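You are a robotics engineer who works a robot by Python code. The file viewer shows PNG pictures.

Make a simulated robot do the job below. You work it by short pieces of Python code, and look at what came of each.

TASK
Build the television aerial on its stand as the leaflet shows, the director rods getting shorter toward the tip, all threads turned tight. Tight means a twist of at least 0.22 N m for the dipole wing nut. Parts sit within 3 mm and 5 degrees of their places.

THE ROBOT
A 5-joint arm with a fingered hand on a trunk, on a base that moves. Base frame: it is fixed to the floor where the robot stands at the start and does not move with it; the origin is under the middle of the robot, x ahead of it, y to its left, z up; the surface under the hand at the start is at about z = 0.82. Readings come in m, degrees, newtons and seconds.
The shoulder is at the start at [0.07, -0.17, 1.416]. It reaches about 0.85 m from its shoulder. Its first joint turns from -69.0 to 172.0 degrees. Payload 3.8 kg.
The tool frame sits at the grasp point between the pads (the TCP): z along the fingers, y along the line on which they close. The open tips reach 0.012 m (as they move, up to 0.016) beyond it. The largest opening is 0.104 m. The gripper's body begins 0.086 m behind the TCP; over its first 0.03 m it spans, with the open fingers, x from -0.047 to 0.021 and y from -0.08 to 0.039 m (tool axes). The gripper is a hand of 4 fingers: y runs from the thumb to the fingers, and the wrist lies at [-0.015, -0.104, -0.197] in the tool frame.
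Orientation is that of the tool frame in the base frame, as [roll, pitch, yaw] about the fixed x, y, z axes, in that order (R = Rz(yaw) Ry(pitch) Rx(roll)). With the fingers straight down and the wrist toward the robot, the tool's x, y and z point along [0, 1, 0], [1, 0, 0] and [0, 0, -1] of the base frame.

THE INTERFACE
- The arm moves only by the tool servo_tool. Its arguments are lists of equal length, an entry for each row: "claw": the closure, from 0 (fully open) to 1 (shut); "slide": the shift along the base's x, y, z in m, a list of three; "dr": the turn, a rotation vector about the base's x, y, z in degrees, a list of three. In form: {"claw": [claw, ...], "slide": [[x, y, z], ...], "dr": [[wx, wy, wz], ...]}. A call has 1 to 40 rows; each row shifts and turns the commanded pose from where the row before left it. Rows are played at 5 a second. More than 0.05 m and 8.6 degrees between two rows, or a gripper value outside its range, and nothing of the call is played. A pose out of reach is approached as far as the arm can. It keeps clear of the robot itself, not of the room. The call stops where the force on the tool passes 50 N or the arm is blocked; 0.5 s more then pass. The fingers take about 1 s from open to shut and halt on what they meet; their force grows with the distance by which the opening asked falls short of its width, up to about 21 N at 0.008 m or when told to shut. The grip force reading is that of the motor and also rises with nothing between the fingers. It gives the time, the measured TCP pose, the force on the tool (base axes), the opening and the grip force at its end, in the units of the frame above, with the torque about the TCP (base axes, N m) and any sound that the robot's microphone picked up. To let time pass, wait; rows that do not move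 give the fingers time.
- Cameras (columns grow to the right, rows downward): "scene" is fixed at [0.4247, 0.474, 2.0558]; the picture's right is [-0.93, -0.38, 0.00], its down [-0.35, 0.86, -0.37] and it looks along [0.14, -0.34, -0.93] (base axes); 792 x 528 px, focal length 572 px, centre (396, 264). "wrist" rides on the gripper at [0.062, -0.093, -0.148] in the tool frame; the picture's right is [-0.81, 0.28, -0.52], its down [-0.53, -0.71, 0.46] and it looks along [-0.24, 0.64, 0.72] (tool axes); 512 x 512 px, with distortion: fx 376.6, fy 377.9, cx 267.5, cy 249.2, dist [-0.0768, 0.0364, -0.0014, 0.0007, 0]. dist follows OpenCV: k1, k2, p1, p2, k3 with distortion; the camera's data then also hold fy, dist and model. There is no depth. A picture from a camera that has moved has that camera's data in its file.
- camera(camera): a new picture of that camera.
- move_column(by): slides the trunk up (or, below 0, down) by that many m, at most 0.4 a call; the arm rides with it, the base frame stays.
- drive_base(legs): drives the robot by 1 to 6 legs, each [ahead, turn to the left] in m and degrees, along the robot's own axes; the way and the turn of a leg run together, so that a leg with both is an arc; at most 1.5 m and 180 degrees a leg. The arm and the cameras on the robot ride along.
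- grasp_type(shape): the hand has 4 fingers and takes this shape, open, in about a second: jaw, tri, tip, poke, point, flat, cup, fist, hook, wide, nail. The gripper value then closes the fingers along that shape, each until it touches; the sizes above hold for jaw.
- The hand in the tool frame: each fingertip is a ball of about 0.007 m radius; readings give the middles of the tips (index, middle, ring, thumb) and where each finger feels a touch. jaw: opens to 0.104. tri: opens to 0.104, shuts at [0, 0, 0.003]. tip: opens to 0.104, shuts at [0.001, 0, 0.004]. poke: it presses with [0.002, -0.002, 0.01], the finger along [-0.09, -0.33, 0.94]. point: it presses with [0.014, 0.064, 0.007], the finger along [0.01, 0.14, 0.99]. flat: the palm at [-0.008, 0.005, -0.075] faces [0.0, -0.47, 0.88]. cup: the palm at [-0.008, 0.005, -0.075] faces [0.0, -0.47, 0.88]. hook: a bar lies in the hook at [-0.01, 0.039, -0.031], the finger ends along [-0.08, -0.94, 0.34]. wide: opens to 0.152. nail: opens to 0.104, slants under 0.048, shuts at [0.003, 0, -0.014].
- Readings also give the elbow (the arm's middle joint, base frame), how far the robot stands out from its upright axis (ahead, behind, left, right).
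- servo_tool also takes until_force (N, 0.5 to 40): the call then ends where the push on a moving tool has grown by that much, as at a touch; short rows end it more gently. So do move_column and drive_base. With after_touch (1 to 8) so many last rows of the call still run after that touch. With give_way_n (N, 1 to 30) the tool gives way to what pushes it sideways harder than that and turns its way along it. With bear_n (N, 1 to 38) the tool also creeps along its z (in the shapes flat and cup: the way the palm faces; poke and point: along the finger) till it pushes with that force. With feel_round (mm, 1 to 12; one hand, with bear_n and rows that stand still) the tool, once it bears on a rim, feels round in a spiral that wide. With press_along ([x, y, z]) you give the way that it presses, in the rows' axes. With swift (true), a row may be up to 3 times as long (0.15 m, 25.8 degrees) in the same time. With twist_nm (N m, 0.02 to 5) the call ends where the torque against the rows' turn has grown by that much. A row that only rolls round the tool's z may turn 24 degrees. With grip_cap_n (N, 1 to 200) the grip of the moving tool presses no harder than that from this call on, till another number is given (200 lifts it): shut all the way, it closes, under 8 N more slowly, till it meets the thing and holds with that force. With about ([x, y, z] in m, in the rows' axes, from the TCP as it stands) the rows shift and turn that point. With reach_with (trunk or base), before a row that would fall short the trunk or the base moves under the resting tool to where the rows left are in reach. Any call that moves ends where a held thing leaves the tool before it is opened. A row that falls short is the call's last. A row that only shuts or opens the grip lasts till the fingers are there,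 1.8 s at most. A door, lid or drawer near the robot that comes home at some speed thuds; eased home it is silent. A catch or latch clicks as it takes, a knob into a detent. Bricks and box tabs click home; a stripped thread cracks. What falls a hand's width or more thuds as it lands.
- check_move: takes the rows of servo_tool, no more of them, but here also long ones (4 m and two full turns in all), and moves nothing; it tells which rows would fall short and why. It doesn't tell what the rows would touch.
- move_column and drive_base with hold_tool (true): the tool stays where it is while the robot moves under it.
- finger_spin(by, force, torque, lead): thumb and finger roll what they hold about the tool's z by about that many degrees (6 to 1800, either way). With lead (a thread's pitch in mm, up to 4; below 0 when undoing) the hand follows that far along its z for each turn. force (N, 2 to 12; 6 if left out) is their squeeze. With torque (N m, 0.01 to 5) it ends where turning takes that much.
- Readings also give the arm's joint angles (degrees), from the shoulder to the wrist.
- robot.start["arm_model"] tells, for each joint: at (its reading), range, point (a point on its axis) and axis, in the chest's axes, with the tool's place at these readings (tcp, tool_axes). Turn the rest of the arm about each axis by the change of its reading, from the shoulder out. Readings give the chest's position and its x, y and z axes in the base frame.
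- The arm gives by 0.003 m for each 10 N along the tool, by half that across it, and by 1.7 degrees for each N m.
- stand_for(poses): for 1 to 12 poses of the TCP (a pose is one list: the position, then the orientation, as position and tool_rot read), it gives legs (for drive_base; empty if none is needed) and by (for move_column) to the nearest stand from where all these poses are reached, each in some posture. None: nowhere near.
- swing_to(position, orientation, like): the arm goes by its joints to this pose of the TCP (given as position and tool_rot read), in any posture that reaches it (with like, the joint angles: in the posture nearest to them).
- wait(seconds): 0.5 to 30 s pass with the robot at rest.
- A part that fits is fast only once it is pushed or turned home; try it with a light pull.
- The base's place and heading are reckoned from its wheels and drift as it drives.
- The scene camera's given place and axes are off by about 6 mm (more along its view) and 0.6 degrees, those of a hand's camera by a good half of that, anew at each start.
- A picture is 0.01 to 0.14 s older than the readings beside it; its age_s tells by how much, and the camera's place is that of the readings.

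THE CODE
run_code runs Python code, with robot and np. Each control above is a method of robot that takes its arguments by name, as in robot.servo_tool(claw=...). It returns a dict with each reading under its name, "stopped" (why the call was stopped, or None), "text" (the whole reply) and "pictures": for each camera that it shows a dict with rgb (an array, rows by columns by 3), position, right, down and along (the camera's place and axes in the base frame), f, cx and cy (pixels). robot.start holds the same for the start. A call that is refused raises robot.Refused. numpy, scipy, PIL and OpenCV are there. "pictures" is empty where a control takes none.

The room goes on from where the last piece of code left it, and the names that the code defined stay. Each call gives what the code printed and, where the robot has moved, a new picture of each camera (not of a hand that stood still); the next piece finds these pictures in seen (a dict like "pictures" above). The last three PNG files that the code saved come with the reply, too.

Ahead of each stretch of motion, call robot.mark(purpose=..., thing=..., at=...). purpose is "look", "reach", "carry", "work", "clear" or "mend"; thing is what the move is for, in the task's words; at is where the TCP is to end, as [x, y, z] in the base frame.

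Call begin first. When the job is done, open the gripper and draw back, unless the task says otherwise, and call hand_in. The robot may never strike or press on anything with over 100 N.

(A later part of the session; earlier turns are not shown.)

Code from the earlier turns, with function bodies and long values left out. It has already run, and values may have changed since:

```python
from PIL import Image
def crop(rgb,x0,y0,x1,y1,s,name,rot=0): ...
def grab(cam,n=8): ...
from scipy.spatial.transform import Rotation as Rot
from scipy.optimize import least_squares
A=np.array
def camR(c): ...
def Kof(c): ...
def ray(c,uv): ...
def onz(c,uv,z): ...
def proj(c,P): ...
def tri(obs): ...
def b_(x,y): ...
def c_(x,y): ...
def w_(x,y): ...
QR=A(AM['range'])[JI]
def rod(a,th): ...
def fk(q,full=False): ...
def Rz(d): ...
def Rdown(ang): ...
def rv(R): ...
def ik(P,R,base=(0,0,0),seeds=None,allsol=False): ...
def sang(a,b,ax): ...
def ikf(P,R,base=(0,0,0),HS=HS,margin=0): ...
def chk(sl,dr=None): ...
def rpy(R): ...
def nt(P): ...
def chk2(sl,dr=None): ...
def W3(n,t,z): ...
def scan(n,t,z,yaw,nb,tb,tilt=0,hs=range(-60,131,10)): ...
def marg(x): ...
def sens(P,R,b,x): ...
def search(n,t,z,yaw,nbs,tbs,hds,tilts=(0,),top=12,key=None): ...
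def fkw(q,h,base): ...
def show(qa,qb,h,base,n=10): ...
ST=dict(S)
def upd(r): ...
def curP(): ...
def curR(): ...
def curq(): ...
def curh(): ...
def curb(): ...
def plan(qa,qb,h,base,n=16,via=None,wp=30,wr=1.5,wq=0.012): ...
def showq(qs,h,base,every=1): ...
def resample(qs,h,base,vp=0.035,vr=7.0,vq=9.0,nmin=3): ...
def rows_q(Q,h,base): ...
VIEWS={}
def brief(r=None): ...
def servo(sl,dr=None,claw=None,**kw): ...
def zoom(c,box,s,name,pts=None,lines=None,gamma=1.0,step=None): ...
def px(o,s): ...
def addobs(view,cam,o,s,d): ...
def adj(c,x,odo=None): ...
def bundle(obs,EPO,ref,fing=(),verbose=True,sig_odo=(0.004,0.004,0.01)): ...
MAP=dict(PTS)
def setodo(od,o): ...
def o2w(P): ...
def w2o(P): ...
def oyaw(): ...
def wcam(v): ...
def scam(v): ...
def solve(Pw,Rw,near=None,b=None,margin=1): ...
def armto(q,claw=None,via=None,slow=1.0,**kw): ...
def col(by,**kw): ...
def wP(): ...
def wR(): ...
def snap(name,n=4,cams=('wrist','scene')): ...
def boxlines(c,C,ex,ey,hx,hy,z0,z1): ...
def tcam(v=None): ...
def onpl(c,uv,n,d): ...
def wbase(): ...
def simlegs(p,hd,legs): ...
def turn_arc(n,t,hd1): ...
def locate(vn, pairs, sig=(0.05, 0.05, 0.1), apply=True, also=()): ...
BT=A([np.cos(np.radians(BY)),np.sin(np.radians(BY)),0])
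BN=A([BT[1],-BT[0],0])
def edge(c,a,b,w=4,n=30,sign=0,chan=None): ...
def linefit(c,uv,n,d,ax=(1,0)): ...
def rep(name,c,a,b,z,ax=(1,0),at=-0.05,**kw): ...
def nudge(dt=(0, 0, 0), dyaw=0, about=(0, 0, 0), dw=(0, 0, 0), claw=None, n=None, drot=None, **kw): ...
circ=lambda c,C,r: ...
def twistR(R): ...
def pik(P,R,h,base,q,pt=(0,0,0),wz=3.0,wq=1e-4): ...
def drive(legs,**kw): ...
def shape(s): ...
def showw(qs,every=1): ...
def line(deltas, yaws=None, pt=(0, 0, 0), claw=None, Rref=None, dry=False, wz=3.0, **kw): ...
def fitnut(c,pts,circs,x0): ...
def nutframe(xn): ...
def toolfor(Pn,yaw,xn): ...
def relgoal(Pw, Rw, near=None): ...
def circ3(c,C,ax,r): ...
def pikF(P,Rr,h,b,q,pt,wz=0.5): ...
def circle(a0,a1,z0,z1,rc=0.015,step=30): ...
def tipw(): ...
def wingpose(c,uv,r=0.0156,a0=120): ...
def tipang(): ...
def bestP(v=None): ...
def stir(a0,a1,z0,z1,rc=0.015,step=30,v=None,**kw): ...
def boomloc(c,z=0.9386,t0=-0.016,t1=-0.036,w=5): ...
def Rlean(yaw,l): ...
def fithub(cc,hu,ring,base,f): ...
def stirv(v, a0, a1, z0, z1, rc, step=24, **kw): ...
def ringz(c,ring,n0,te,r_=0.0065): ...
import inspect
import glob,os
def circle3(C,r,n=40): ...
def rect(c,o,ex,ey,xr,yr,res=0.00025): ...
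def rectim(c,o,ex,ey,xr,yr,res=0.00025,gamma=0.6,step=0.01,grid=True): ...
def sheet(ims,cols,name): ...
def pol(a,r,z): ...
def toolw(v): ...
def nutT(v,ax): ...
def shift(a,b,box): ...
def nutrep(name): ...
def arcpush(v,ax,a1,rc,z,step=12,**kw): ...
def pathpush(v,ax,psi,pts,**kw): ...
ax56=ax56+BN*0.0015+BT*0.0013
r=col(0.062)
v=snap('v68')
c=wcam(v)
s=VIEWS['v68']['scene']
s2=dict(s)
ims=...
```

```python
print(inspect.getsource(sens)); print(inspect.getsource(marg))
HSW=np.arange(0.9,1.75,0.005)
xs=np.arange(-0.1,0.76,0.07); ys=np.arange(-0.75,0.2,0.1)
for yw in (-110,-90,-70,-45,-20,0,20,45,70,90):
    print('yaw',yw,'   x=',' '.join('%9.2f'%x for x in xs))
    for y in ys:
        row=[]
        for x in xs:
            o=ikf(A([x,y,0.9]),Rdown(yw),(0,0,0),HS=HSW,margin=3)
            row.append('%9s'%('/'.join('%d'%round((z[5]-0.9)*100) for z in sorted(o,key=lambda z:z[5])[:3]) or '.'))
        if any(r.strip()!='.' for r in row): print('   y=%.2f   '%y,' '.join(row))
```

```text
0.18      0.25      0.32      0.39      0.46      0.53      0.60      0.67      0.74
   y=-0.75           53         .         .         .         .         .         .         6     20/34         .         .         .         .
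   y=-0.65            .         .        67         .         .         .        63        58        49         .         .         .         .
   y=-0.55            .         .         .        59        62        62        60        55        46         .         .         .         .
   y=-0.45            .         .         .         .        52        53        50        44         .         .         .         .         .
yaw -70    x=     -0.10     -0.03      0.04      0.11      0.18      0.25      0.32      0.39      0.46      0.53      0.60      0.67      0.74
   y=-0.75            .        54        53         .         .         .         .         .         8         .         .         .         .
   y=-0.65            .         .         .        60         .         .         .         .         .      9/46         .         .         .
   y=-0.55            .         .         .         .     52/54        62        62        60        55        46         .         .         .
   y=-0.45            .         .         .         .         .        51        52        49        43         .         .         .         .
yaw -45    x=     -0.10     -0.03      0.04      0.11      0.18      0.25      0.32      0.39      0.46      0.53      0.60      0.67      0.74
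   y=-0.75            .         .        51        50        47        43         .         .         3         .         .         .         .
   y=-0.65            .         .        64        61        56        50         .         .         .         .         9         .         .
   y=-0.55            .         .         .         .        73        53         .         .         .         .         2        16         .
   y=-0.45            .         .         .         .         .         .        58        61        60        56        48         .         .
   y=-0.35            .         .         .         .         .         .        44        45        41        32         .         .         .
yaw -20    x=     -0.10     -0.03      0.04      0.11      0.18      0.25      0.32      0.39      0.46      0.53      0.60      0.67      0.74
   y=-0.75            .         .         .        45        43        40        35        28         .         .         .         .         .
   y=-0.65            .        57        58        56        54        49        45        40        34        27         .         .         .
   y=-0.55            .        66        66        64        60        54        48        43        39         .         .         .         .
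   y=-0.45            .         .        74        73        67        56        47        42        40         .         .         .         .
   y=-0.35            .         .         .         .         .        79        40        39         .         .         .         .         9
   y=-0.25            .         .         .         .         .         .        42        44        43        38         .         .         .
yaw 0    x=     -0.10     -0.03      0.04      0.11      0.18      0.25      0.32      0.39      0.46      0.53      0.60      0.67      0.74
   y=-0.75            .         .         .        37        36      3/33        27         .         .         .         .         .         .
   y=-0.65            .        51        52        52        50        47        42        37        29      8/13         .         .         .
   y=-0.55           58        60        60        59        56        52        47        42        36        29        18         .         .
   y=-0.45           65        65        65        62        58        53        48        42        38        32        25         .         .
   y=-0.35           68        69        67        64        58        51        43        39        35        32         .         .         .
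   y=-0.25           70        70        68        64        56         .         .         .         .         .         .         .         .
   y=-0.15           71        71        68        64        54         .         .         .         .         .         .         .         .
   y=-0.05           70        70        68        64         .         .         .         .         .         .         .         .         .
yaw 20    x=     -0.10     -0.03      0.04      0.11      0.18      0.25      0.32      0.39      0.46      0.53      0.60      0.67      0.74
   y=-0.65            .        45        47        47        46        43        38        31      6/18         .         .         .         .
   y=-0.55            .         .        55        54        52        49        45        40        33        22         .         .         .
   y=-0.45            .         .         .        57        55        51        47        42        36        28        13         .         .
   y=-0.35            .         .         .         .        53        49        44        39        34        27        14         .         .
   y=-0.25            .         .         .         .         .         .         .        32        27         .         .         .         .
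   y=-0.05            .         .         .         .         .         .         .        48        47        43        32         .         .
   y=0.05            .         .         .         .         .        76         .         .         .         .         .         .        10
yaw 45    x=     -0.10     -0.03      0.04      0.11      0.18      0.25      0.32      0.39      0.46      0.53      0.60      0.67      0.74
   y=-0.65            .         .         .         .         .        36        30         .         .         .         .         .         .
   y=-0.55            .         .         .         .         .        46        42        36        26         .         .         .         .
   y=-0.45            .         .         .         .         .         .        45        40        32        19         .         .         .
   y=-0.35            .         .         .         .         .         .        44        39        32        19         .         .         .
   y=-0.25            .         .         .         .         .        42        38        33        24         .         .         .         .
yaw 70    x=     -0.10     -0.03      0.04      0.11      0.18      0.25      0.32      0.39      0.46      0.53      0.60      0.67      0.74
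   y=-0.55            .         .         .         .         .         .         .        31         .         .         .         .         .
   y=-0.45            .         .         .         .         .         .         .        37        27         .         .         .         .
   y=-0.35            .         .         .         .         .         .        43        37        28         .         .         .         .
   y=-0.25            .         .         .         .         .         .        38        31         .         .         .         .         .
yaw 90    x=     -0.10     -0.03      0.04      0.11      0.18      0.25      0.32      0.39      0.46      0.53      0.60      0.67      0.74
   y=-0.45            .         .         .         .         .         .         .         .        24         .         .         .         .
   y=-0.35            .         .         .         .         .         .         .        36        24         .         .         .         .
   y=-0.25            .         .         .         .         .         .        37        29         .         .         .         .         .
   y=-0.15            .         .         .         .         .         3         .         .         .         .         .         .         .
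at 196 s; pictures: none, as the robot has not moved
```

```python
def zim(c,box,s,gamma=0.7,**kw):
    zoom(c,box,s,'t.png',gamma=gamma,**kw); return Image.open('t.png').copy()
sheet([zim(VIEWS['v0']['wrist'],(35,365,115,445),7),zim(VIEWS['v13']['wrist'],(345,385,425,465),7),zim(VIEWS['v14']['wrist'],(400,405,490,495),6.2),
       zim(VIEWS['v0']['wrist'],(0,255,110,335),5,gamma=0.5),zim(VIEWS['v13']['wrist'],(210,260,310,350),5.6,gamma=0.5),zim(VIEWS['v6']['wrist'],(0,230,90,310),6.2,gamma=0.5)],3,'a.png')
os.remove('t.png')
print({k:nt(v).round(4).tolist() for k,v in MAP.items()})
```

```text
{'R1a': [0.7848, 0.0021, 0.8486], 'R2a': [0.784, 0.0418, 0.8494], 'R3a': [0.7841, 0.0821, 0.8488], 'R4a': [0.7828, 0.1213, 0.8497], 'bPM': [0.6804, -0.2829, 0.8564], 'bPP': [0.6799, -0.25, 0.8544], 'f1a': [0.7879, -0.046, 0.8514], 'f1b': [0.6166, -0.0469, 0.8534], 'f2a': [0.7881, -0.097, 0.8517], 'f2b': [0.6773, -0.1043, 0.8536], 'f3a': [0.7706, -0.1326, 0.8513], 'f3b': [0.6198, -0.1281, 0.8531], 'f4a': [0.788, -0.1716, 0.8511], 'f4b': [0.6566, -0.1722, 0.8528], 'hole': [0.6556, -0.2159, 0.8345], 'lMM': [0.4724, -0.3084, 0.8419], 'lMP': [0.4722, -0.2671, 0.8415], 'lPM': [0.5279, -0.3077, 0.8414], 'lPP': [0.5277, -0.2669, 0.8415], 'n1a': [0.6335, -0.1726, 0.8512], 'n1b': [0.4926, -0.1737, 0.8523], 'n2a': [0.6049, -0.131, 0.8518], 'n3a': [0.6427, -0.0889, 0.8521], 'n4a': [0.5993, -0.0471, 0.852], 'pa': [0.5323, -0.2215, 0.8315], 'pb': [0.5089, -0.2056, 0.8324], 'pc': [0.4853, -0.2402, 0.8332], 'pd': [0.5084, -0.256, 0.8325], 'r1': [0.6524, 0.0015, 0.8695], 'r2': [0.6521, 0.041, 0.8694], 'r3': [0.6521, 0.0807, 0.8694], 'r4': [0.652, 0.1206, 0.8694], 'tbM': [0.645, -0.3038, 0.834], 'tbP': [0.6662, -0.3036, 0.8339], 'tgM': [0.6439, -0.2059, 0.8325], 'tgP': [0.6665, -0.2057, 0.8319],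 'trFL': [0.7914, 0.146, 0.8281], 'trFR': [0.7946, -0.3221, 0.8298], 'trNR': [0.4571, -0.3227, 0.8312], 'boltB': [0.6399, 0.7128, 0.9384], 'boltT': [0.6403, 0.7128, 0.9486], 'pMM': [0.6409, 0.8302, 1.1076], 'pMP': [0.642, 0.8416, 1.1075], 'pPM': [0.6519, 0.8293, 1.1077], 'plMP': [0.5773, 0.7358, 0.8292], 'plPP': [0.7024, 0.7276, 0.8402], 'reM': [0.6392, 0.858, 0.9364], 's7': [0.6349, 0.632, 0.9428], 's8': [0.6376, 0.671, 0.9411], 'tabC': [0.4627, 1.0643, 0.8237], 'R1b': [0.5226, 0.0008, 0.853], 'R2b': [0.5224, 0.0404, 0.8519], 'R3b': [0.5225, 0.0804, 0.852], 'R4b': [0.5219, 0.1198, 0.8515], 'n4b': [0.4981, -0.0469, 0.8549], 'nutH': [0.4767, -0.0121, 0.8405], 'nutW1': [0.4771, 0.0032, 0.8482], 'nutW2': [0.4768, -0.0235, 0.8491], 'plMM': [0.5667, 0.5173, 0.8233], 's3': [0.6238, 0.4816, 0.9506], 's4': [0.6284, 0.5188, 0.9447], 's5': [0.6316, 0.5567, 0.9421], 's6': [0.634, 0.595, 0.9407]}
at 196 s; pictures: a.png
```

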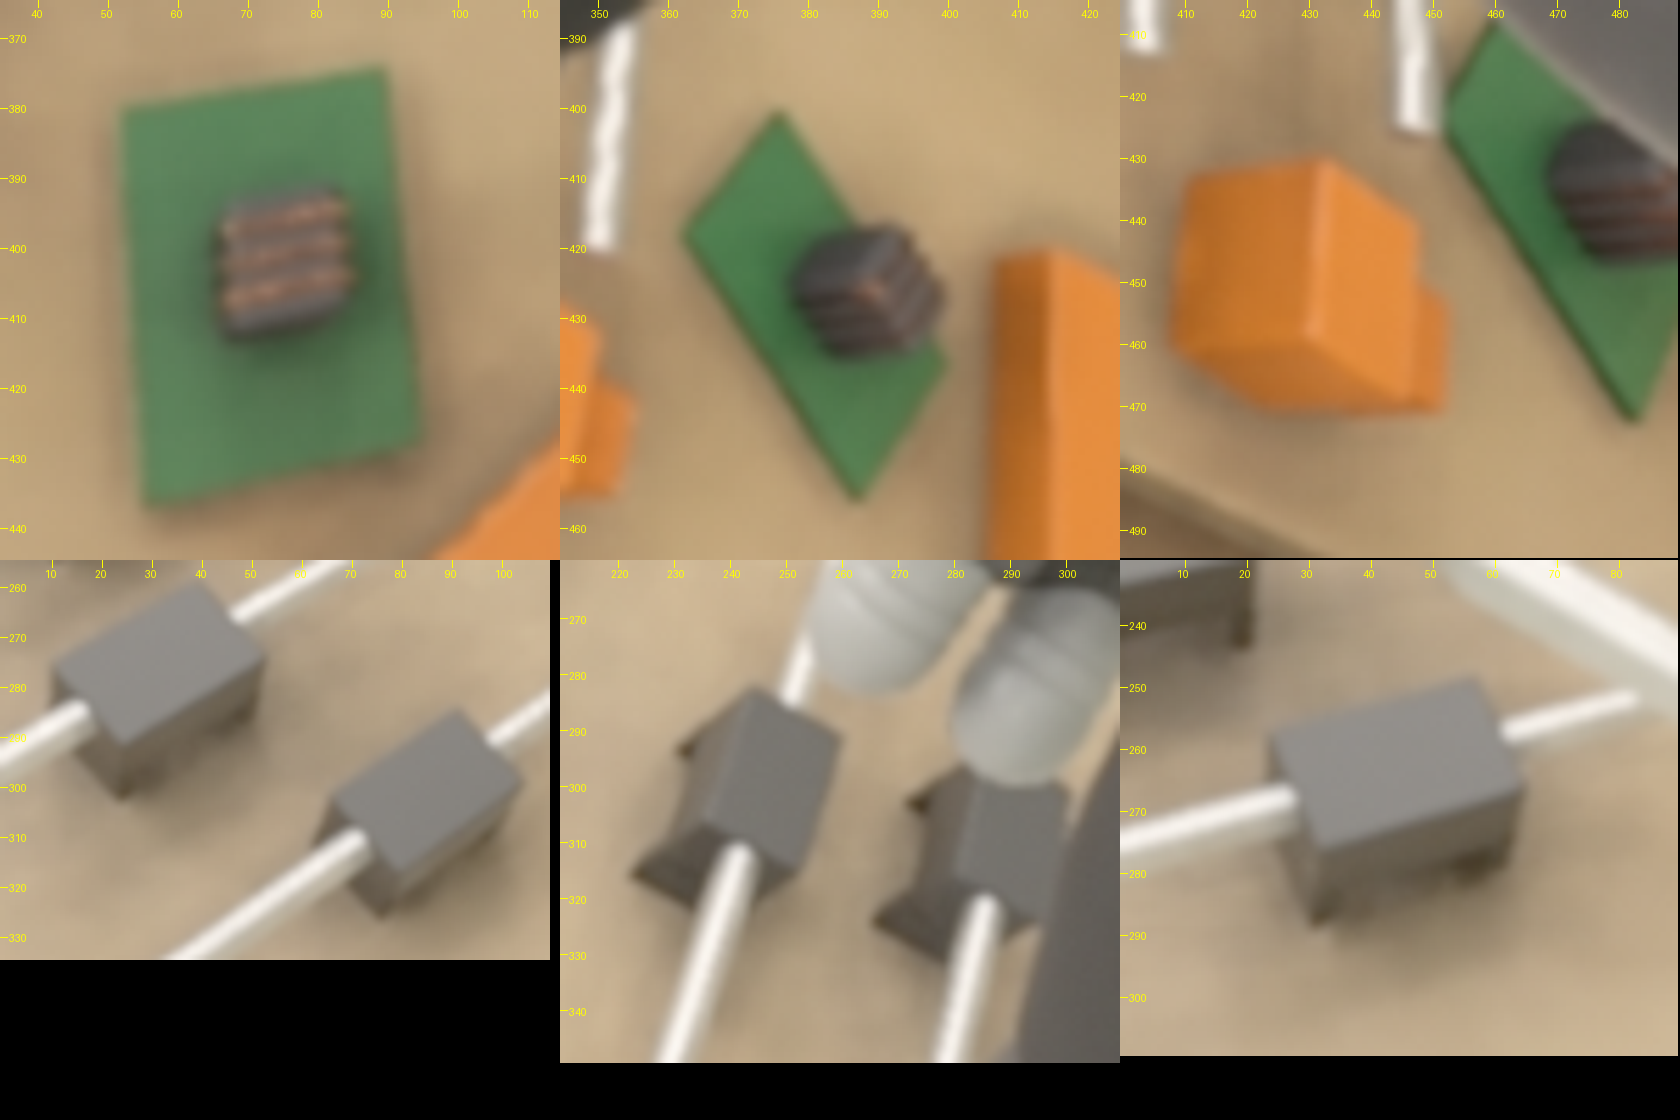

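```python
BY=66.7; BT=A([np.cos(np.radians(BY)),np.sin(np.radians(BY)),0]); BN=A([BT[1],-BT[0],0]); Rb_=np.c_[BN,BT,[0,0,1]]
def cands(P,R,hover,ns=np.arange(-0.10,0.041,0.02),ts=None,hds=np.arange(-20,81,5),hmin=1.1,mg=6):
    out=[]; tt=nt(P)[1]; ts=np.arange(max(-0.11,tt-0.65),tt+0.6,0.025) if ts is None else ts; H=np.arange(hmin,1.486-hover,0.006)
    for n in ns:
        for t in ts:
            bp=W3(n,t,0)
            if np.hypot(*(P-bp)[:2])>0.85: continue
            for hd in hds:
                b=(bp[0],bp[1],hd)
                for x in ikf(P,R,b,HS=H,margin=mg):
                    s=sens(P,R,b,x); out.append(np.r_[n,t,hd,x,s[1],marg(x)])
    return A(out)
import time
t0=time.time()
PCB=np.mean([MAP[k] for k in ('pa','pb','pc','pd')],0); BOXW=W3(0.6455,0.763,0.963)
Cp=cands(A([PCB[0],PCB[1],0.8425]),Rdown(35),0.16); Cb=cands(BOXW+[0,0,0.0],Rdown(BY-90),0.05); Cl=cands(W3(0.5,-0.288,0.841),Rdown(-19.5),0.16)
print(time.time()-t0,len(Cp),len(Cb),len(Cl))
for C in (Cp,Cb,Cl):
    for hd in np.unique(C[:,2])[::2]:
        D=C[C[:,2]==hd]; print(D[np.argmin(D[:,9])].round(2).tolist(),len(D))
    print()
```

```text
37.60732436180115 857 708 763
[0.04, 0.14, -20.0, -45.29, 122.69, 94.54, 31.34, 79.63, 1.13, 2.62, 20.71] 8
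[0.04, 0.04, -10.0, -50.18, 113.44, 107.39, 10.26, 77.48, 1.2, 2.4, 15.82] 65
[-0.06, -0.03, 0.0, -46.86, 118.37, 100.84, 12.27, 91.21, 1.17, 2.25, 19.14] 129
[-0.1, -0.11, 10.0, -48.53, 115.29, 98.98, 7.37, 95.8, 1.18, 2.06, 17.47] 121
[-0.1, -0.11, 20.0, -52.8, 97.28, 92.74, 6.31, 85.3, 1.26, 2.16, 13.2] 66
[-0.1, 0.09, 30.0, -54.15, 70.98, 46.4, 46.79, 66.96, 1.32, 3.05, 11.85] 15
[-0.1, 0.12, 40.0, -51.45, 61.04, 22.1, 64.48, 65.01, 1.31, 4.18, 14.55] 4
[0.04, 0.19, 50.0, 136.22, 138.25, 25.8, -102.28, -126.96, 1.28, 8.88, 8.75] 6
[-0.04, 0.09, 60.0, 141.83, 138.82, 27.41, -94.68, -120.67, 1.31, 5.71, 8.18] 6
[-0.1, -0.01, 70.0, 146.16, 138.4, 33.14, -91.82, -113.61, 1.32, 5.27, 8.6] 4
[-0.1, -0.08, 80.0, 152.51, 140.28, 51.83, -100.08, -109.59, 1.3, 6.38, 6.72] 1

[0.04, 1.19, -20.0, -55.47, 140.63, 81.82, 5.06, 143.32, 1.23, 2.72, 6.37] 12
[0.04, 1.16, -10.0, -59.62, 126.19, 85.49, -5.36, 137.3, 1.31, 2.46, 6.38] 32
[0.04, 1.19, 0.0, -59.49, 106.51, 78.84, -3.2, 126.01, 1.36, 2.58, 6.51] 23
[0.02, 1.16, 10.0, -59.5, 94.83, 74.53, -3.88, 122.82, 1.4, 2.58, 6.5] 34
[0.0, 1.16, 20.0, -57.72, 82.23, 63.19, 2.21, 118.44, 1.42, 2.71, 8.28] 43
[-0.04, 1.14, 30.0, -57.91, 76.05, 52.22, 7.98, 121.02, 1.43, 2.91, 8.09] 37
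[-0.08, 1.09, 40.0, -59.46, 72.15, 44.88, 10.74, 126.49, 1.43, 3.07, 6.54] 34
[-0.1, 1.06, 50.0, -58.4, 64.78, 32.24, 18.2, 128.0, 1.43, 3.49, 7.6] 34
[0.02, 1.16, 60.0, 144.14, 135.41, 32.96, -64.61, -71.01, 1.41, 3.82, 11.59] 38
[-0.06, 1.06, 70.0, 136.78, 135.19, 20.69, -52.14, -58.5, 1.41, 4.04, 11.81] 38
[0.0, 0.24, 80.0, 38.51, 47.4, 24.48, -61.76, 73.12, 1.41, 4.13, 22.48] 26

[-0.06, 0.09, -20.0, -52.66, 138.59, 97.41, -6.94, 138.2, 1.14, 2.28, 8.41] 66
[-0.1, 0.02, -10.0, -59.46, 136.66, 97.96, -16.27, 144.58, 1.19, 2.11, 6.54] 109
[0.02, 0.22, 0.0, -52.39, 79.27, 72.66, 5.56, 94.85, 1.32, 2.45, 13.61] 93
[-0.06, 0.17, 10.0, -53.25, 78.87, 68.43, 4.0, 102.66, 1.32, 2.57, 12.75] 59
[-0.1, 0.19, 20.0, -52.09, 71.98, 47.3, 18.98, 103.81, 1.32, 2.96, 13.91] 22
[-0.1, 0.22, 30.0, -48.39, 62.38, 21.71, 37.24, 101.7, 1.31, 3.75, 17.61] 1
[0.0, 0.24, 40.0, 145.06, 132.75, 25.01, -70.07, -88.98, 1.31, 3.21, 14.25] 12
[-0.08, 0.17, 50.0, 145.35, 133.61, 25.71, -64.58, -81.72, 1.31, 3.25, 13.39] 12
[-0.08, 0.12, 60.0, 149.82, 137.05, 48.49, -78.24, -78.26, 1.27, 3.94, 9.95] 11
[-0.1, 0.04, 70.0, 152.54, 139.58, 59.78, -81.68, -73.01, 1.26, 4.18, 7.42] 6
at 196 s; pictures: none, as the robot has not moved
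```

```python
def best(C,cond,k=2):
    C=C[(C[:,3]<90)&cond(C)]
    for hd in np.unique(C[:,2]):
        D=C[C[:,2]==hd]
        for r_ in D[np.argsort(D[:,9])[:k]]: print(r_.round(2).tolist(),len(D))
    print()
best(Cb,lambda C:C[:,1]<0.8)
best(Cp,lambda C:C[:,2]>=15)
print(wbase()[1],nt(wbase()[0]))
```

```text
[-0.1, 0.79, 5.0, 54.71, 17.69, 80.47, -100.7, 16.98, 1.14, 9.0, 14.3] 9
[-0.1, 0.79, 5.0, 40.47, 16.68, 75.31, -81.93, 21.3, 1.29, 9.0, 33.07] 9
[0.0, 0.79, 10.0, 13.42, 20.27, 91.4, -73.72, 34.1, 1.42, 8.11, 41.28] 11
[0.02, 0.79, 10.0, 10.81, 20.58, 98.1, -77.97, 35.06, 1.4, 8.36, 37.03] 11
[0.02, 0.76, 15.0, 8.13, 23.49, 97.65, -76.88, 41.01, 1.42, 7.02, 38.12] 17
[0.04, 0.76, 15.0, 5.84, 23.86, 104.27, -81.4, 42.0, 1.4, 7.36, 33.6] 17
[0.02, 0.74, 20.0, 5.55, 26.22, 96.64, -75.62, 46.99, 1.43, 6.03, 39.38] 16
[0.04, 0.74, 20.0, 3.2, 26.64, 103.36, -80.24, 48.12, 1.41, 6.28, 34.76] 16
[0.04, 0.71, 25.0, 0.67, 29.2, 101.84, -78.83, 54.21, 1.43, 5.45, 36.17] 19
[-0.02, 0.69, 25.0, 12.32, 27.41, 87.5, -74.75, 48.41, 1.42, 5.82, 40.25] 19
[0.02, 0.66, 30.0, 4.93, 30.25, 97.75, -80.92, 56.57, 1.42, 5.36, 34.08] 16
[-0.08, 0.64, 30.0, 23.08, 28.84, 68.87, -67.86, 47.54, 1.43, 5.63, 47.14] 16
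[0.04, 0.64, 35.0, 0.46, 32.56, 100.71, -82.67, 63.48, 1.42, 4.85, 32.33] 20
[-0.02, 0.61, 35.0, 11.64, 31.16, 84.76, -76.21, 57.43, 1.43, 4.99, 38.79] 20
[0.02, 0.59, 40.0, 4.81, 33.28, 93.06, -81.38, 65.38, 1.43, 4.6, 33.62] 22
[-0.04, 0.56, 40.0, 16.46, 32.52, 76.65, -74.76, 59.01, 1.43, 4.86, 40.24] 22
[0.02, 0.54, 45.0, 7.42, 34.25, 90.32, -83.57, 68.09, 1.42, 4.55, 31.43] 18
[-0.1, 0.49, 45.0, 54.31, 40.84, 73.34, -104.6, 39.36, 1.12, 4.76, 10.4] 18
[0.02, 0.49, 50.0, 10.35, 35.19, 85.86, -84.33, 70.49, 1.42, 4.48, 30.67] 20
[0.04, 0.49, 50.0, 8.88, 35.23, 92.5, -89.77, 71.34, 1.4, 4.81, 25.23] 20
[0.0, 0.44, 55.0, 15.78, 36.3, 73.09, -78.81, 71.27, 1.43, 4.24, 36.19] 23
[-0.08, 0.41, 55.0, 55.02, 46.56, 70.02, -105.79, 43.78, 1.11, 4.37, 9.21] 23
[-0.04, 0.36, 60.0, 51.37, 47.19, 73.24, -108.7, 49.57, 1.12, 4.18, 6.3] 19
[0.0, 0.39, 60.0, 19.86, 37.62, 65.67, -77.53, 72.64, 1.43, 4.26, 37.47] 19
[-0.08, 0.36, 65.0, 37.49, 43.01, 28.97, -57.14, 64.11, 1.42, 4.04, 26.97] 20
[-0.1, 0.36, 65.0, 42.49, 45.01, 25.18, -56.94, 60.1, 1.39, 4.28, 23.18] 20
[-0.04, 0.31, 70.0, 34.76, 43.34, 33.11, -62.06, 69.58, 1.42, 4.15, 31.11] 16
[-0.06, 0.31, 70.0, 39.24, 45.19, 28.88, -61.03, 65.95, 1.4, 4.42, 26.88] 16
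[-0.04, 0.29, 75.0, 39.26, 46.59, 21.87, -56.82, 69.16, 1.42, 3.8, 19.87] 15
[0.02, 0.26, 75.0, 30.29, 42.67, 41.16, -69.72, 76.57, 1.43, 4.24, 39.16] 15
[0.0, 0.24, 80.0, 38.51, 47.4, 24.48, -61.76, 73.12, 1.41, 4.13, 22.48] 9
[0.04, 0.21, 80.0, 51.38, 56.31, 62.4, -107.68, 59.66, 1.12, 4.31, 7.32] 9

[-0.1, -0.11, 15.0, -51.22, 106.1, 96.23, 6.16, 90.27, 1.23, 2.09, 14.78] 97
[-0.08, -0.11, 15.0, -51.79, 103.56, 99.37, 2.87, 87.66, 1.24, 2.12, 14.21] 97
[-0.1, -0.11, 20.0, -52.8, 97.28, 92.74, 6.31, 85.3, 1.26, 2.16, 13.2] 66
[-0.08, -0.11, 20.0, -53.22, 94.63, 95.66, 3.35, 82.62, 1.28, 2.2, 12.78] 66
[-0.1, -0.11, 25.0, -53.55, 88.81, 88.5, 7.52, 80.8, 1.3, 2.24, 12.45] 39
[-0.08, -0.11, 25.0, -53.84, 86.07, 91.18, 4.85, 78.04, 1.31, 2.27, 12.16] 39
[-0.1, 0.09, 30.0, -54.15, 70.98, 46.4, 46.79, 66.96, 1.32, 3.05, 11.85] 14
[-0.1, 0.12, 30.0, -54.16, 70.86, 40.59, 52.61, 66.84, 1.31, 3.34, 11.84] 14
[-0.1, 0.12, 35.0, -53.01, 65.63, 32.2, 57.82, 65.65, 1.31, 3.63, 12.99] 8
[-0.08, 0.14, 35.0, -53.01, 63.43, 27.72, 62.3, 63.44, 1.31, 3.88, 12.99] 8
[-0.1, 0.12, 40.0, -51.45, 61.04, 22.1, 64.48, 65.01, 1.31, 4.18, 14.55] 2
[-0.08, 0.14, 40.0, -51.64, 59.23, 17.45, 69.23, 63.21, 1.3, 9.0, 14.36] 2

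57.00789085558869 [0.0426 0.4668 0.    ]
at 196 s; pictures: none, as the robot has not moved
```

```python
def pathok(p,hd,legs,nmin=-0.14):
    for a,t in legs:
        for s in (0.25,0.5,0.75,1):
            q_=nt(simlegs(p,hd,[[a*s,t*s]])[0])
            if q_[0]>0.047 or q_[0]<nmin or q_[1]<-0.115: return False
        p,hd=simlegs(p,hd,[[a,t]])
    return True
def arcs(P,R,hover,frm=None,As=np.arange(-0.95,0.95,0.025),Ts=np.arange(-72,73,4),hmin=1.1,mg=8,top=8,qfrom=None,wt=0.004,ws=0.04,nmin=-0.14,filt=None):
    p,hd=frm or wbase(); out=[]; H=np.arange(hmin,1.486-hover,0.008)
    for a in As:
        for t in Ts:
            p1,h1=simlegs(p,hd,[[a,t]])
            if np.hypot(*(P-p1)[:2])>0.85 or not pathok(p,hd,[[a,t]],nmin): continue
            b=(p1[0],p1[1],h1)
            for x in ikf(P,R,b,HS=H,margin=mg):
                if x[0]>90 or (filt and not filt(x)): continue
                s=sens(P,R,b,x)
                if s[1]>8: continue
                cost=abs(a)+wt*abs(t)+ws*s[1]+0.03*s[0]+(0 if qfrom is None else 0.001*np.abs(x[:5]-qfrom[:5]).max())
                out.append(np.r_[cost,a,t,nt(p1)[:2],h1,x,s,marg(x)])
    out=A(sorted(out,key=lambda z:z[0]))
    print('cost a turn | n t hd | q h | dh dq marg',len(out))
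    for z in out[:top]: print(z.round(2).tolist())
    return out
Ppcb=A([PCB[0],PCB[1],0.8425])
O1=arcs(Ppcb,Rdown(35),0.08,As=np.arange(-0.8,-0.2,0.02),top=14)
```

```text
cost a turn | n t hd | q h | dh dq marg 40
[0.65, -0.42, -12.0, -0.1, 0.07, 45.01, -49.44, 55.6, 23.53, 59.28, 63.44, 1.35, 1.31, 3.68, 16.56]
[0.65, -0.46, -8.0, -0.1, 0.03, 49.01, -47.2, 51.58, 24.93, 54.41, 62.38, 1.39, 1.08, 3.26, 18.8]
[0.66, -0.44, -12.0, -0.1, 0.05, 45.01, -49.45, 56.23, 27.64, 55.18, 64.06, 1.36, 1.13, 3.41, 16.55]
[0.66, -0.4, -16.0, -0.1, 0.1, 41.01, -51.13, 60.22, 25.09, 60.79, 64.97, 1.32, 1.43, 3.81, 14.87]
[0.66, -0.42, -16.0, -0.11, 0.08, 41.01, -51.17, 60.93, 29.2, 56.69, 65.68, 1.33, 1.23, 3.55, 14.83]
[0.66, -0.48, -8.0, -0.1, 0.01, 49.01, -47.34, 52.27, 29.11, 50.32, 63.08, 1.39, 0.93, 3.1, 18.66]
[0.66, -0.38, -16.0, -0.1, 0.11, 41.01, -51.19, 59.7, 20.81, 65.1, 64.46, 1.31, 1.68, 4.25, 14.81]
[0.67, -0.46, -12.0, -0.11, 0.03, 45.01, -49.54, 57.02, 31.6, 51.27, 64.85, 1.37, 0.99, 3.19, 16.46]
[0.67, -0.44, -8.0, -0.09, 0.05, 49.01, -47.37, 51.08, 21.11, 58.34, 61.92, 1.38, 1.2, 3.98, 18.63]
[0.67, -0.44, -16.0, -0.12, 0.06, 41.01, -51.22, 61.79, 33.02, 52.9, 66.55, 1.34, 1.08, 3.32, 14.78]
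[0.67, -0.4, -20.0, -0.12, 0.1, 37.01, -52.49, 65.68, 29.94, 58.76, 67.29, 1.31, 1.36, 3.78, 13.51]
[0.67, -0.5, -8.0, -0.11, -0.01, 49.01, -47.51, 53.11, 33.07, 46.46, 63.93, 1.4, 0.82, 2.93, 18.49]
[0.67, -0.38, -20.0, -0.11, 0.12, 37.01, -52.49, 64.92, 25.93, 62.77, 66.53, 1.3, 1.57, 4.17, 13.51]
[0.68, -0.48, -12.0, -0.12, 0.02, 45.01, -49.66, 57.96, 35.35, 47.58, 65.79, 1.37, 0.87, 3.03, 16.34]
at 196 s; pictures: none, as the robot has not moved
```

```python
p0,hd0=wbase()
for a,t in ((-0.44,-12),(-0.50,-12),(-0.48,-20),(-0.52,-20)):
    frm=simlegs(p0,hd0,[[a,t]]); b=(frm[0][0],frm[0][1],frm[1]); print('pick',a,t,nt(frm[0])[:2],frm[1],[z.round(2).tolist() for z in ikf(Ppcb,Rdown(35),b)])
    O2=arcs(BOXW+[0,0,0.006],Rdown(BY-90),0.04,frm=frm,As=np.arange(0.2,0.7,0.01),Ts=np.arange(-6,41,2),hmin=1.3,top=3,nmin=-0.2)
```

```text
pick -0.44 -12 [-0.104   0.0528] 45.00789085558869 [[-49.41, 56.22, 27.55, 55.24, 64.04, 1.36]]
cost a turn | n t hd | q h | dh dq marg 39
[0.58, 0.28, 24.0, -0.04, 0.32, 69.01, 33.19, 42.54, 34.64, -61.87, 70.11, 1.44, 1.63, 4.0, 32.64]
[0.59, 0.27, 26.0, -0.05, 0.31, 71.01, 36.25, 44.19, 27.9, -58.49, 69.07, 1.43, 1.83, 3.9, 25.9]
[0.59, 0.26, 28.0, -0.05, 0.31, 73.01, 39.47, 46.22, 22.25, -56.23, 67.65, 1.42, 2.08, 3.94, 20.25]
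pick -0.5 -12 [-0.124  -0.0037] 45.00789085558869 [[-49.81, 59.04, 38.93, 44.08, 66.89, 1.37]]
cost a turn | n t hd | q h | dh dq marg 34
[0.65, 0.33, 26.0, -0.05, 0.32, 71.01, 37.71, 44.81, 26.0, -57.63, 67.87, 1.43, 1.96, 3.89, 24.0]
[0.65, 0.34, 24.0, -0.05, 0.32, 69.01, 34.36, 42.95, 32.69, -60.78, 69.22, 1.44, 1.68, 4.05, 30.69]
[0.66, 0.35, 22.0, -0.04, 0.33, 67.01, 31.37, 41.49, 40.15, -64.9, 70.07, 1.44, 1.81, 4.17, 38.15]
pick -0.48 -20 [-0.1478  0.0288] 37.00789085558869 [[-52.59, 70.24, 43.26, 45.47, 71.85, 1.32]]
cost a turn | n t hd | q h | dh dq marg 40
[0.66, 0.32, 32.0, -0.05, 0.33, 69.01, 35.47, 43.38, 29.58, -58.48, 68.35, 1.44, 1.74, 3.88, 27.58]
[0.66, 0.33, 30.0, -0.04, 0.34, 67.01, 32.26, 41.77, 37.02, -62.44, 69.42, 1.44, 1.65, 4.04, 35.02]
[0.66, 0.31, 34.0, -0.06, 0.32, 71.01, 38.99, 45.4, 23.04, -55.56, 66.79, 1.43, 2.03, 3.92, 21.04]
pick -0.52 -20 [-0.1637 -0.0077] 37.00789085558869 [[-52.66, 73.34, 48.65, 40.1, 74.95, 1.31]]
cost a turn | n t hd | q h | dh dq marg 38
[0.7, 0.37, 30.0, -0.05, 0.34, 67.01, 32.86, 41.96, 35.89, -61.75, 68.97, 1.44, 1.63, 4.03, 33.89]
[0.7, 0.36, 32.0, -0.06, 0.33, 69.01, 36.29, 43.68, 28.27, -57.77, 67.71, 1.44, 1.83, 3.95, 26.27]
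[0.7, 0.35, 34.0, -0.07, 0.32, 71.01, 39.95, 45.88, 22.0, -55.2, 65.96, 1.42, 2.11, 3.86, 20.0]
at 196 s; pictures: none, as the robot has not moved
```

```python
robot.mark(purpose='reach',thing='balun board',at=[float(z) for z in Ppcb])
shape('tri')
drive([[-0.46,-12]])
xg=solve(Ppcb,Rdown(35),near=A([-50,57,32,51,65])); print(xg)
showw(plan(curq(),xg[:5],curh(),curb()),2)
```

```text
stop: None | P [0.8418 0.4882 1.0219] nt [0.6306 0.7412 1.0219] rpy [-178.6, -16.6, 12.9] F [0.1, 0.3, -0.5] T [0.02, 0.01, -0.02] gap 0.0965 gf 0.2
   q [   6.8   37.7   84.9 -104.7  131.7] h 1.4817 base [0.1838, 0.4346, 58.2] clk 197.1
[[0.0082, 0.0589, 0.0032], [-0.0091, 0.0574, 0.0039], [-0.0248, -0.0071, -0.0514], [0.0004, -0.0577, 0.0021]]
stop: None | P [ 0.5517 -0.0201  1.0212] nt [0.5268 0.1652 1.0212] rpy [-178.6, -16.7, 0.3] F [0.4, 0.5, 1.1] T [-0.01, 0.01, -0.03] gap 0.0959 gf 0.0
   q [   6.8   37.7   84.9 -104.7  131.7] h 1.4815 base [-0.1036, 0.0669, 45.7] clk 200.3
   base by wheels [-0.1124  0.0292] hd 44.5 | by command [-0.1107  0.0339] hd 45.0
[-49.5204  57.0152  31.5564  51.3003  64.8421   1.3666]
[   7.   38.   85. -105.  132.] tcp [0.539 0.161 1.022] yaw -90 lean 17 knuckle [0.545 0.109 1.059] cam [0.524 0.25  1.183]
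[ -5.  41.  87. -92. 125.] tcp [0.541 0.116 0.987] yaw -74 lean 15 knuckle [0.559 0.071 1.028] cam [0.501 0.212 1.141]
[-17.  45.  87. -75. 120.] tcp [0.541 0.069 0.953] yaw -58 lean 13 knuckle [0.571 0.034 0.996] cam [0.477 0.16  1.101]
[-29.  50.  83. -54. 115.] tcp [0.54  0.02  0.923] yaw -42 lean 11 knuckle [ 0.58  -0.004  0.967] cam [0.456 0.096 1.07 ]
[-37.  53.  75. -31. 109.] tcp [ 0.539 -0.031  0.902] yaw -25 lean 7 knuckle [ 0.586 -0.041  0.944] cam [0.444 0.023 1.052]
[-42.  55.  63.  -5.  99.] tcp [ 0.536 -0.083  0.895] yaw -9 lean 7 knuckle [ 0.585 -0.078  0.934] cam [ 0.436 -0.056  1.049]
[-44.  55.  51.  18.  88.] tcp [ 0.529 -0.134  0.904] yaw 7 lean 6 knuckle [ 0.576 -0.116  0.944] cam [ 0.426 -0.134  1.059]
[-46.  56.  40.  37.  76.] tcp [ 0.52  -0.184  0.927] yaw 21 lean 4 knuckle [ 0.559 -0.153  0.968] cam [ 0.415 -0.206  1.079]
[-50.  57.  32.  51.  65.] tcp [ 0.509 -0.231  0.957] yaw 35 lean 0 knuckle [ 0.538 -0.19   0.997] cam [ 0.404 -0.271  1.105]
at 201 s; pictures: scene, wrist
```

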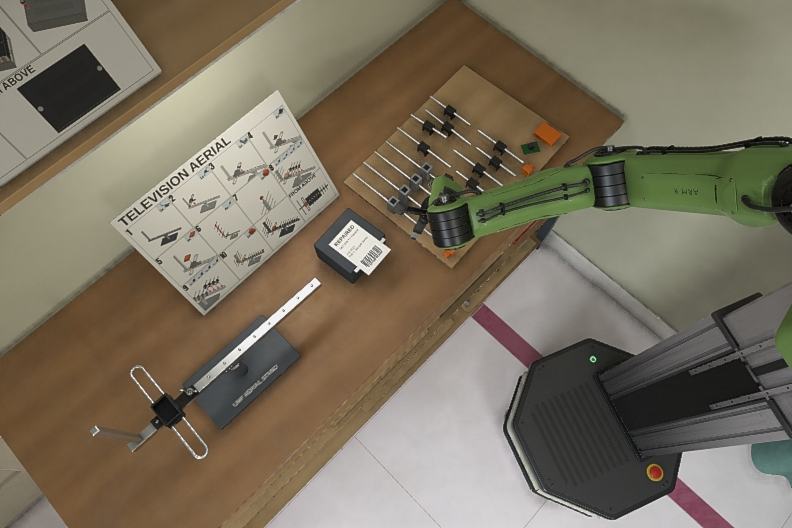

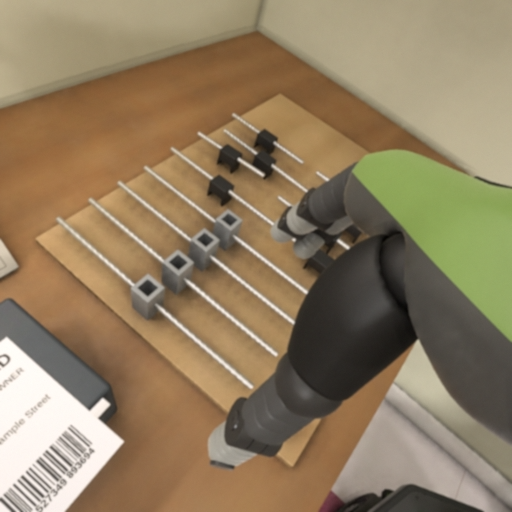

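```python
v=snap('v69'); c=wcam(v)
pts=A([MAP[k] for k in ('r1','r2','r3','r4','R1a','R2a','R3a','R4a','R4b','f1a','f4a')])
zoom(c,(40,90,330,400),3.5,'a.png',pts=proj(c,pts))
print(proj(c,pts).round(1).tolist())
```

```text
[[235.1, 215.5], [211.7, 234.9], [184.9, 256.7], [154.9, 281.4], [149.8, 163.1], [124.5, 177.7], [95.6, 194.5], [65.1, 212.6], [259.2, 380.4], [176.4, 144.4], [236.8, 111.4]]
at 206 s; pictures: a.png
```

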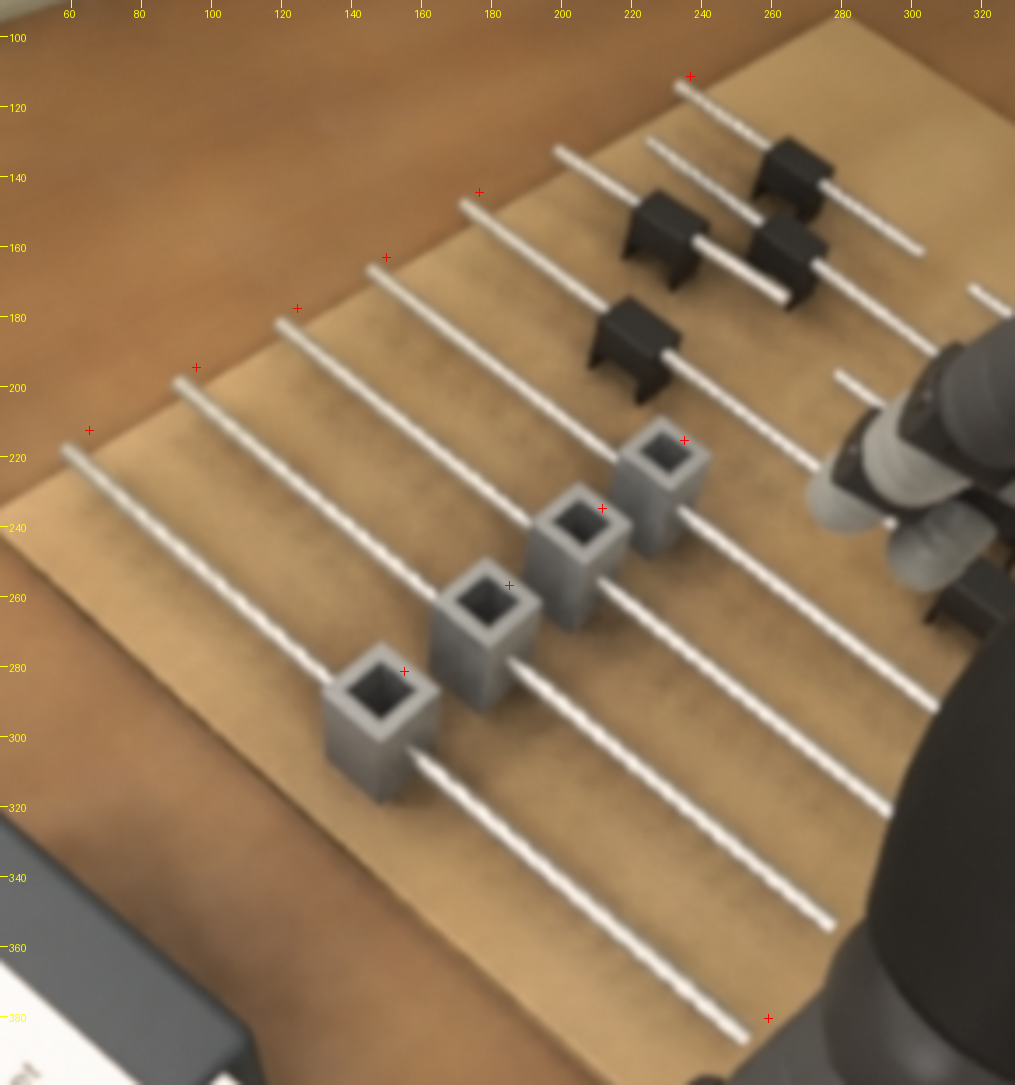

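```python
locate('v69',[(MAP['r1'],(228.5,219)),(MAP['r2'],(205.3,238.6)),(MAP['r3'],(178.7,261.4)),(MAP['r4'],(148.2,286.7)),(MAP['R4a'],(57.6,217.3)),(MAP['R1a'],(144.5,165.8)),(MAP['R4b'],(252.8,386.5)),(MAP['f4a'],(232.8,113.7)),(MAP['f1a'],(171.3,147))])
def plan2(qa,qb,h,base,n=16,zmin=None,via=None,wp=9,wr=1.5,wq=0.012,wzf=120,ws=0.08):
    # whole path at once: near the straight line, little lean, smooth joints, never under zmin
    pa,Ra,_=fkw(qa,h,base); pb,Rb,_=fkw(qb,h,base); w=rv(Rb@Ra.T); S_=np.linspace(0,1,n+1)[1:-1]; Q0=plan(qa,qb,h,base,n=n,via=via)[1:-1]
    zf=[(-9 if zmin is None else min(zmin,pa[2]+0.25*s,pb[2]+0.25*(1-s))) for s in S_]
    tg=[(pa+(pb-pa)*s+(0 if via is None else A(via)*np.sin(np.pi*s)),Rot.from_rotvec(w*s).as_matrix()@Ra) for s in S_]
    def f(x):
        Q=np.vstack([qa,x.reshape(-1,5),qb]); out=[]
        for q,(pd,Rd),z0 in zip(Q[1:-1],tg,zf):
            p,R,_=fkw(q,h,base); e=rv(R@Rd.T); out.append(np.r_[(p-pd)*wp*A([1,1,0.4]),e*wr*A([1,1,0.4]),wzf*min(0,p[2]-z0)])
        return np.r_[np.concatenate(out),(ws*np.diff(Q,2,axis=0)).ravel()]
    m=n-1; Sp=np.zeros((7*m+5*m,5*m),bool)
    for i in range(m):
        Sp[7*i:7*i+7,5*i:5*i+5]=True
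        for j in range(5):
            for k in (i-1,i,i+1):
                if 0<=k<m: Sp[7*m+5*i+j,5*k+j]=True
    lo=np.tile(QR[:,0]+3,m); hi=np.tile(QR[:,1]-3,m)
    s=least_squares(f,np.clip(Q0.ravel(),lo+0.1,hi-0.1),bounds=(lo,hi),jac_sparsity=Sp,max_nfev=60)
    return np.vstack([qa,s.x.reshape(-1,5),qb])
def play(qs,claw=None,slow=1.0,**kw):
    b=curb(); h=curh(); Q=resample(qs,h,b,vp=0.035*slow,vr=7*slow,vq=9*slow); sl,dr=rows_q(Q,h,b); assert len(sl)<=40
    c=robot.check_move(claw=[0]*len(sl),slide=sl,dr=dr)
    if 'would fall short' in c: print('NOT PLAYED',c['text']); raise RuntimeError('short')
    return servo(sl,dr,claw,**kw)
xg=relgoal(Ppcb,Rdown(35),near=A([-50,57,32,51,65])); print(xg)
qs=plan2(curq(),xg[:5],curh(),curb(),zmin=0.93); showw(qs,2)
```

```text
odo change [-0.0031 -0.0068] -0.07619529307176438 res [[1.2, 0.0], [0.5, 0.3], [-0.3, -0.1], [-0.6, -0.1], [-0.2, -0.8], [-0.5, 0.0], [0.4, 0.6], [-0.1, -0.7], [-0.2, -0.3]]
[-49.7053  57.4323  33.2264  49.8083  65.2557   1.3686]
[   7.   38.   85. -105.  132.] tcp [0.538 0.152 1.022] yaw -90 lean 17 knuckle [0.544 0.101 1.059] cam [0.524 0.242 1.183]
[ -9.  43.  92. -91. 129.] tcp [0.536 0.104 0.995] yaw -74 lean 19 knuckle [0.553 0.057 1.035] cam [0.488 0.193 1.15 ]
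[-24.  50.  96. -75. 128.] tcp [0.531 0.057 0.977] yaw -58 lean 18 knuckle [0.559 0.019 1.021] cam [0.457 0.139 1.126]
[-38.  57.  94. -58. 126.] tcp [0.529 0.011 0.96 ] yaw -41 lean 13 knuckle [ 0.567 -0.014  1.004] cam [0.439 0.081 1.106]
[-47.  62.  87. -38. 122.] tcp [ 0.528 -0.036  0.942] yaw -26 lean 7 knuckle [ 0.575 -0.046  0.983] cam [0.434 0.021 1.091]
[-53.  64.  76. -15. 113.] tcp [ 0.53  -0.083  0.931] yaw -11 lean 4 knuckle [ 0.581 -0.077  0.968] cam [ 0.436 -0.044  1.086]
[-54.  64.  63.   7.  99.] tcp [ 0.529 -0.131  0.93 ] yaw 5 lean 6 knuckle [ 0.578 -0.111  0.965] cam [ 0.435 -0.116  1.089]
[-52.  60.  49.  29.  83.] tcp [ 0.52  -0.182  0.937] yaw 20 lean 5 knuckle [ 0.562 -0.15   0.973] cam [ 0.423 -0.194  1.094]
[-50.  57.  33.  50.  65.] tcp [ 0.51  -0.231  0.956] yaw 35 lean 0 knuckle [ 0.539 -0.191  0.996] cam [ 0.406 -0.271  1.104]
at 206 s; pictures: none, as the robot has not moved
```

```python
play(qs,claw=0.72)
col(0.885-wP()[2])
v=snap('v70'); c=wcam(v); print(ST['fingertips'])
e1=A([np.cos(np.radians(35)),np.sin(np.radians(35)),0]); e2=A([e1[1],-e1[0],0])
sheet([rectim(c,A([PCB[0],PCB[1],z]),e2,-e1,(-0.035,0.035),(-0.035,0.035),0.0001,gamma=0.7) for z in (0.8315,0.843)],2,'a.png')
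```

```text
stop: None | P [ 0.4011 -0.3757  0.9559] nt [ 0.5035 -0.2203  0.9559] rpy [-179.8, -0.1, 125.7] F [-0.9, -0.2, -0.2] T [-0.01, 0.0, 0.02] gap 0.0281 gf 0.0
   q [-49.8  57.4  33.3  49.7  65.3] h 1.4821 base [-0.1036, 0.0669, 45.8] clk 213.5
    {"joints allow a turn about the tool's z of": [0.0, 0.0]}
stop: None | P [ 0.4023 -0.3761  0.8847] nt [ 0.5048 -0.2202  0.8847] rpy [-179.9, -0.1, 125.8] F [-0.3, 0.0, -0.7] T [0.0, -0.02, 0.0] gap 0.0294 gf 0.0
   q [-49.8  57.5  33.3  49.7  65.3] h 1.4101 base [-0.1036, 0.0669, 45.8] clk 214.9
[[0.008, 0.0209, 0.0039], [-0.009, 0.0212, 0.0045], [-0.0248, -0.0069, -0.0553], [0.0001, -0.0218, 0.0035]]
at 215 s; pictures: scene, wrist, a.png
```

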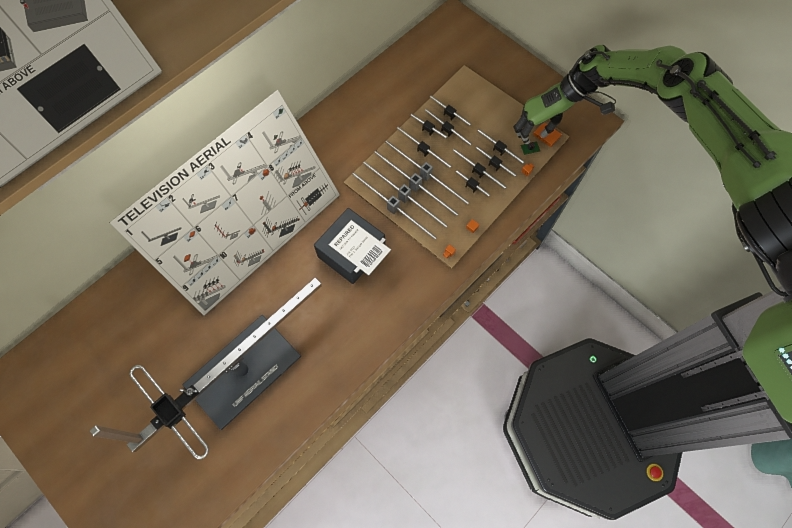

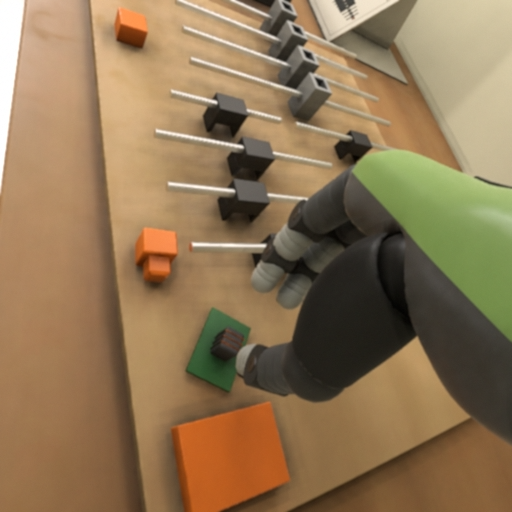

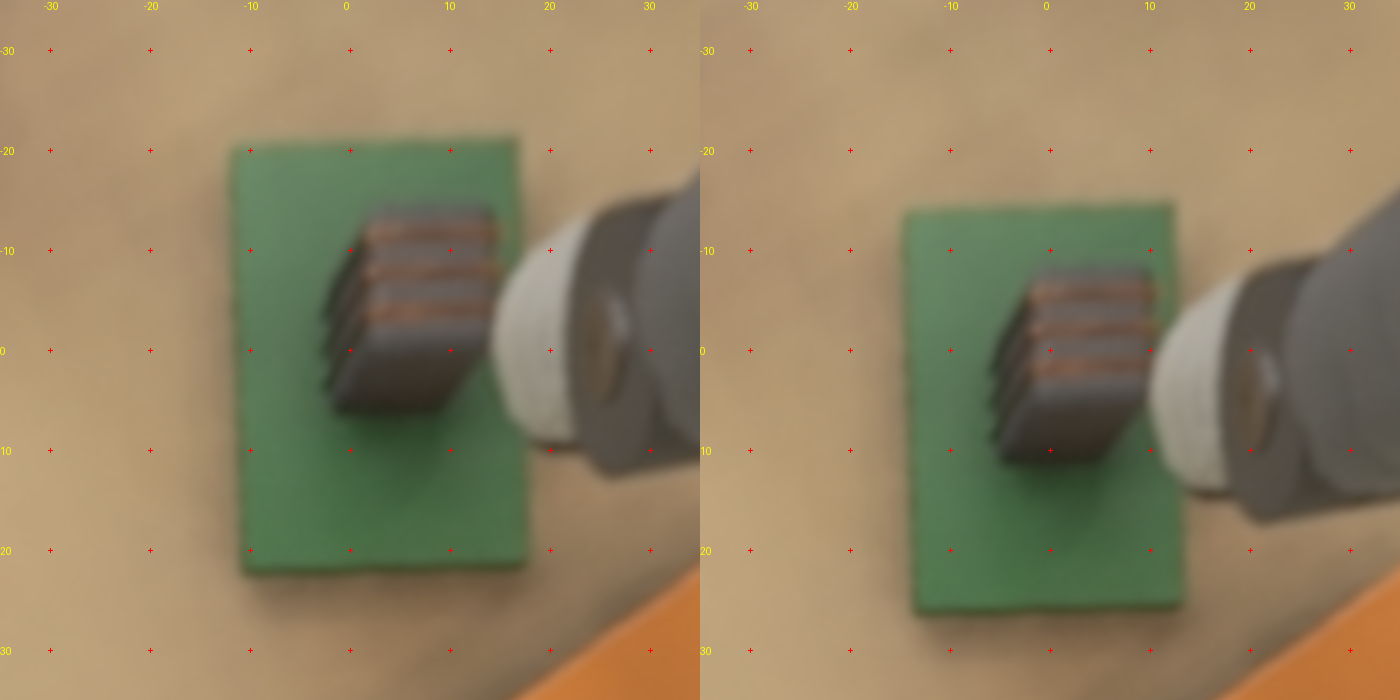

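```python
def align(v,Pw,pt,yaw=None,claw=None,dry=False,n=None):
    # level shift (and turn) that puts the tool point pt over the world point Pw as picture v shows it; returns the descent left
    o,Rt=toolw(v); dy=0 if yaw is None else yaw-twistR(Rt)[0]; d=A(Pw)-(o+Rt@A(pt,float)); print('shift',(Rt.T@d).round(4),'dyaw %.1f'%dy)
    if dry: return d[2]
    rise=nudge(dw=d,dyaw=dy,about=pt,claw=claw,n=n); return d[2]-rise
coil=A([PCB[0],PCB[1],0.8425])+e2*0.003-e1*0.0004; GP=A([0,0,0.004])
dz=align(v,coil,GP,36.4,claw=0.76); print(dz)
col(dz,until_force=3)
v=snap('v71'); o,Rt=toolw(v); print(Rt.T@(coil-o),ST['fingertips'])
zoom(wcam(v),(190,250,350,410),5,'a.png',gamma=0.7)
```

```text
shift [ 0.0001 -0.0007  0.0388] dyaw 1.3
stop: None | P [ 0.4018 -0.3748  0.8883] nt [ 0.5039 -0.2192  0.8883] rpy [-179.9, -0.1, 127.3] F [0.1, 0.9, 0.7] T [0.02, 0.01, -0.05] gap 0.0239 gf 0.1
   q [-50.3  57.8  33.3  50.8  64.4] h 1.4101 base [-0.1036, 0.0669, 45.8] clk 215.7
    {"joints allow a turn about the tool's z of": [0.0, 0.0]}
-0.042171548950325155
stop: None | P [ 0.4016 -0.3754  0.8456] nt [ 0.5039 -0.2198  0.8456] rpy [-179.9, -0.1, 127.2] F [-0.8, -0.4, -0.1] T [0.0, 0.03, 0.01] gap 0.0233 gf 0.2
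   q [-50.2  57.9  33.3  50.8  64.5] h 1.3677 base [-0.1036, 0.0669, 45.8] clk 218.8
[-0.0008  0.0009  0.0036] [[0.0092, 0.019, 0.0042], [-0.0085, 0.0197, 0.004], [-0.0253, -0.0074, -0.055], [0.0003, -0.0213, 0.0032]]
at 219 s; pictures: scene, wrist, a.png
```

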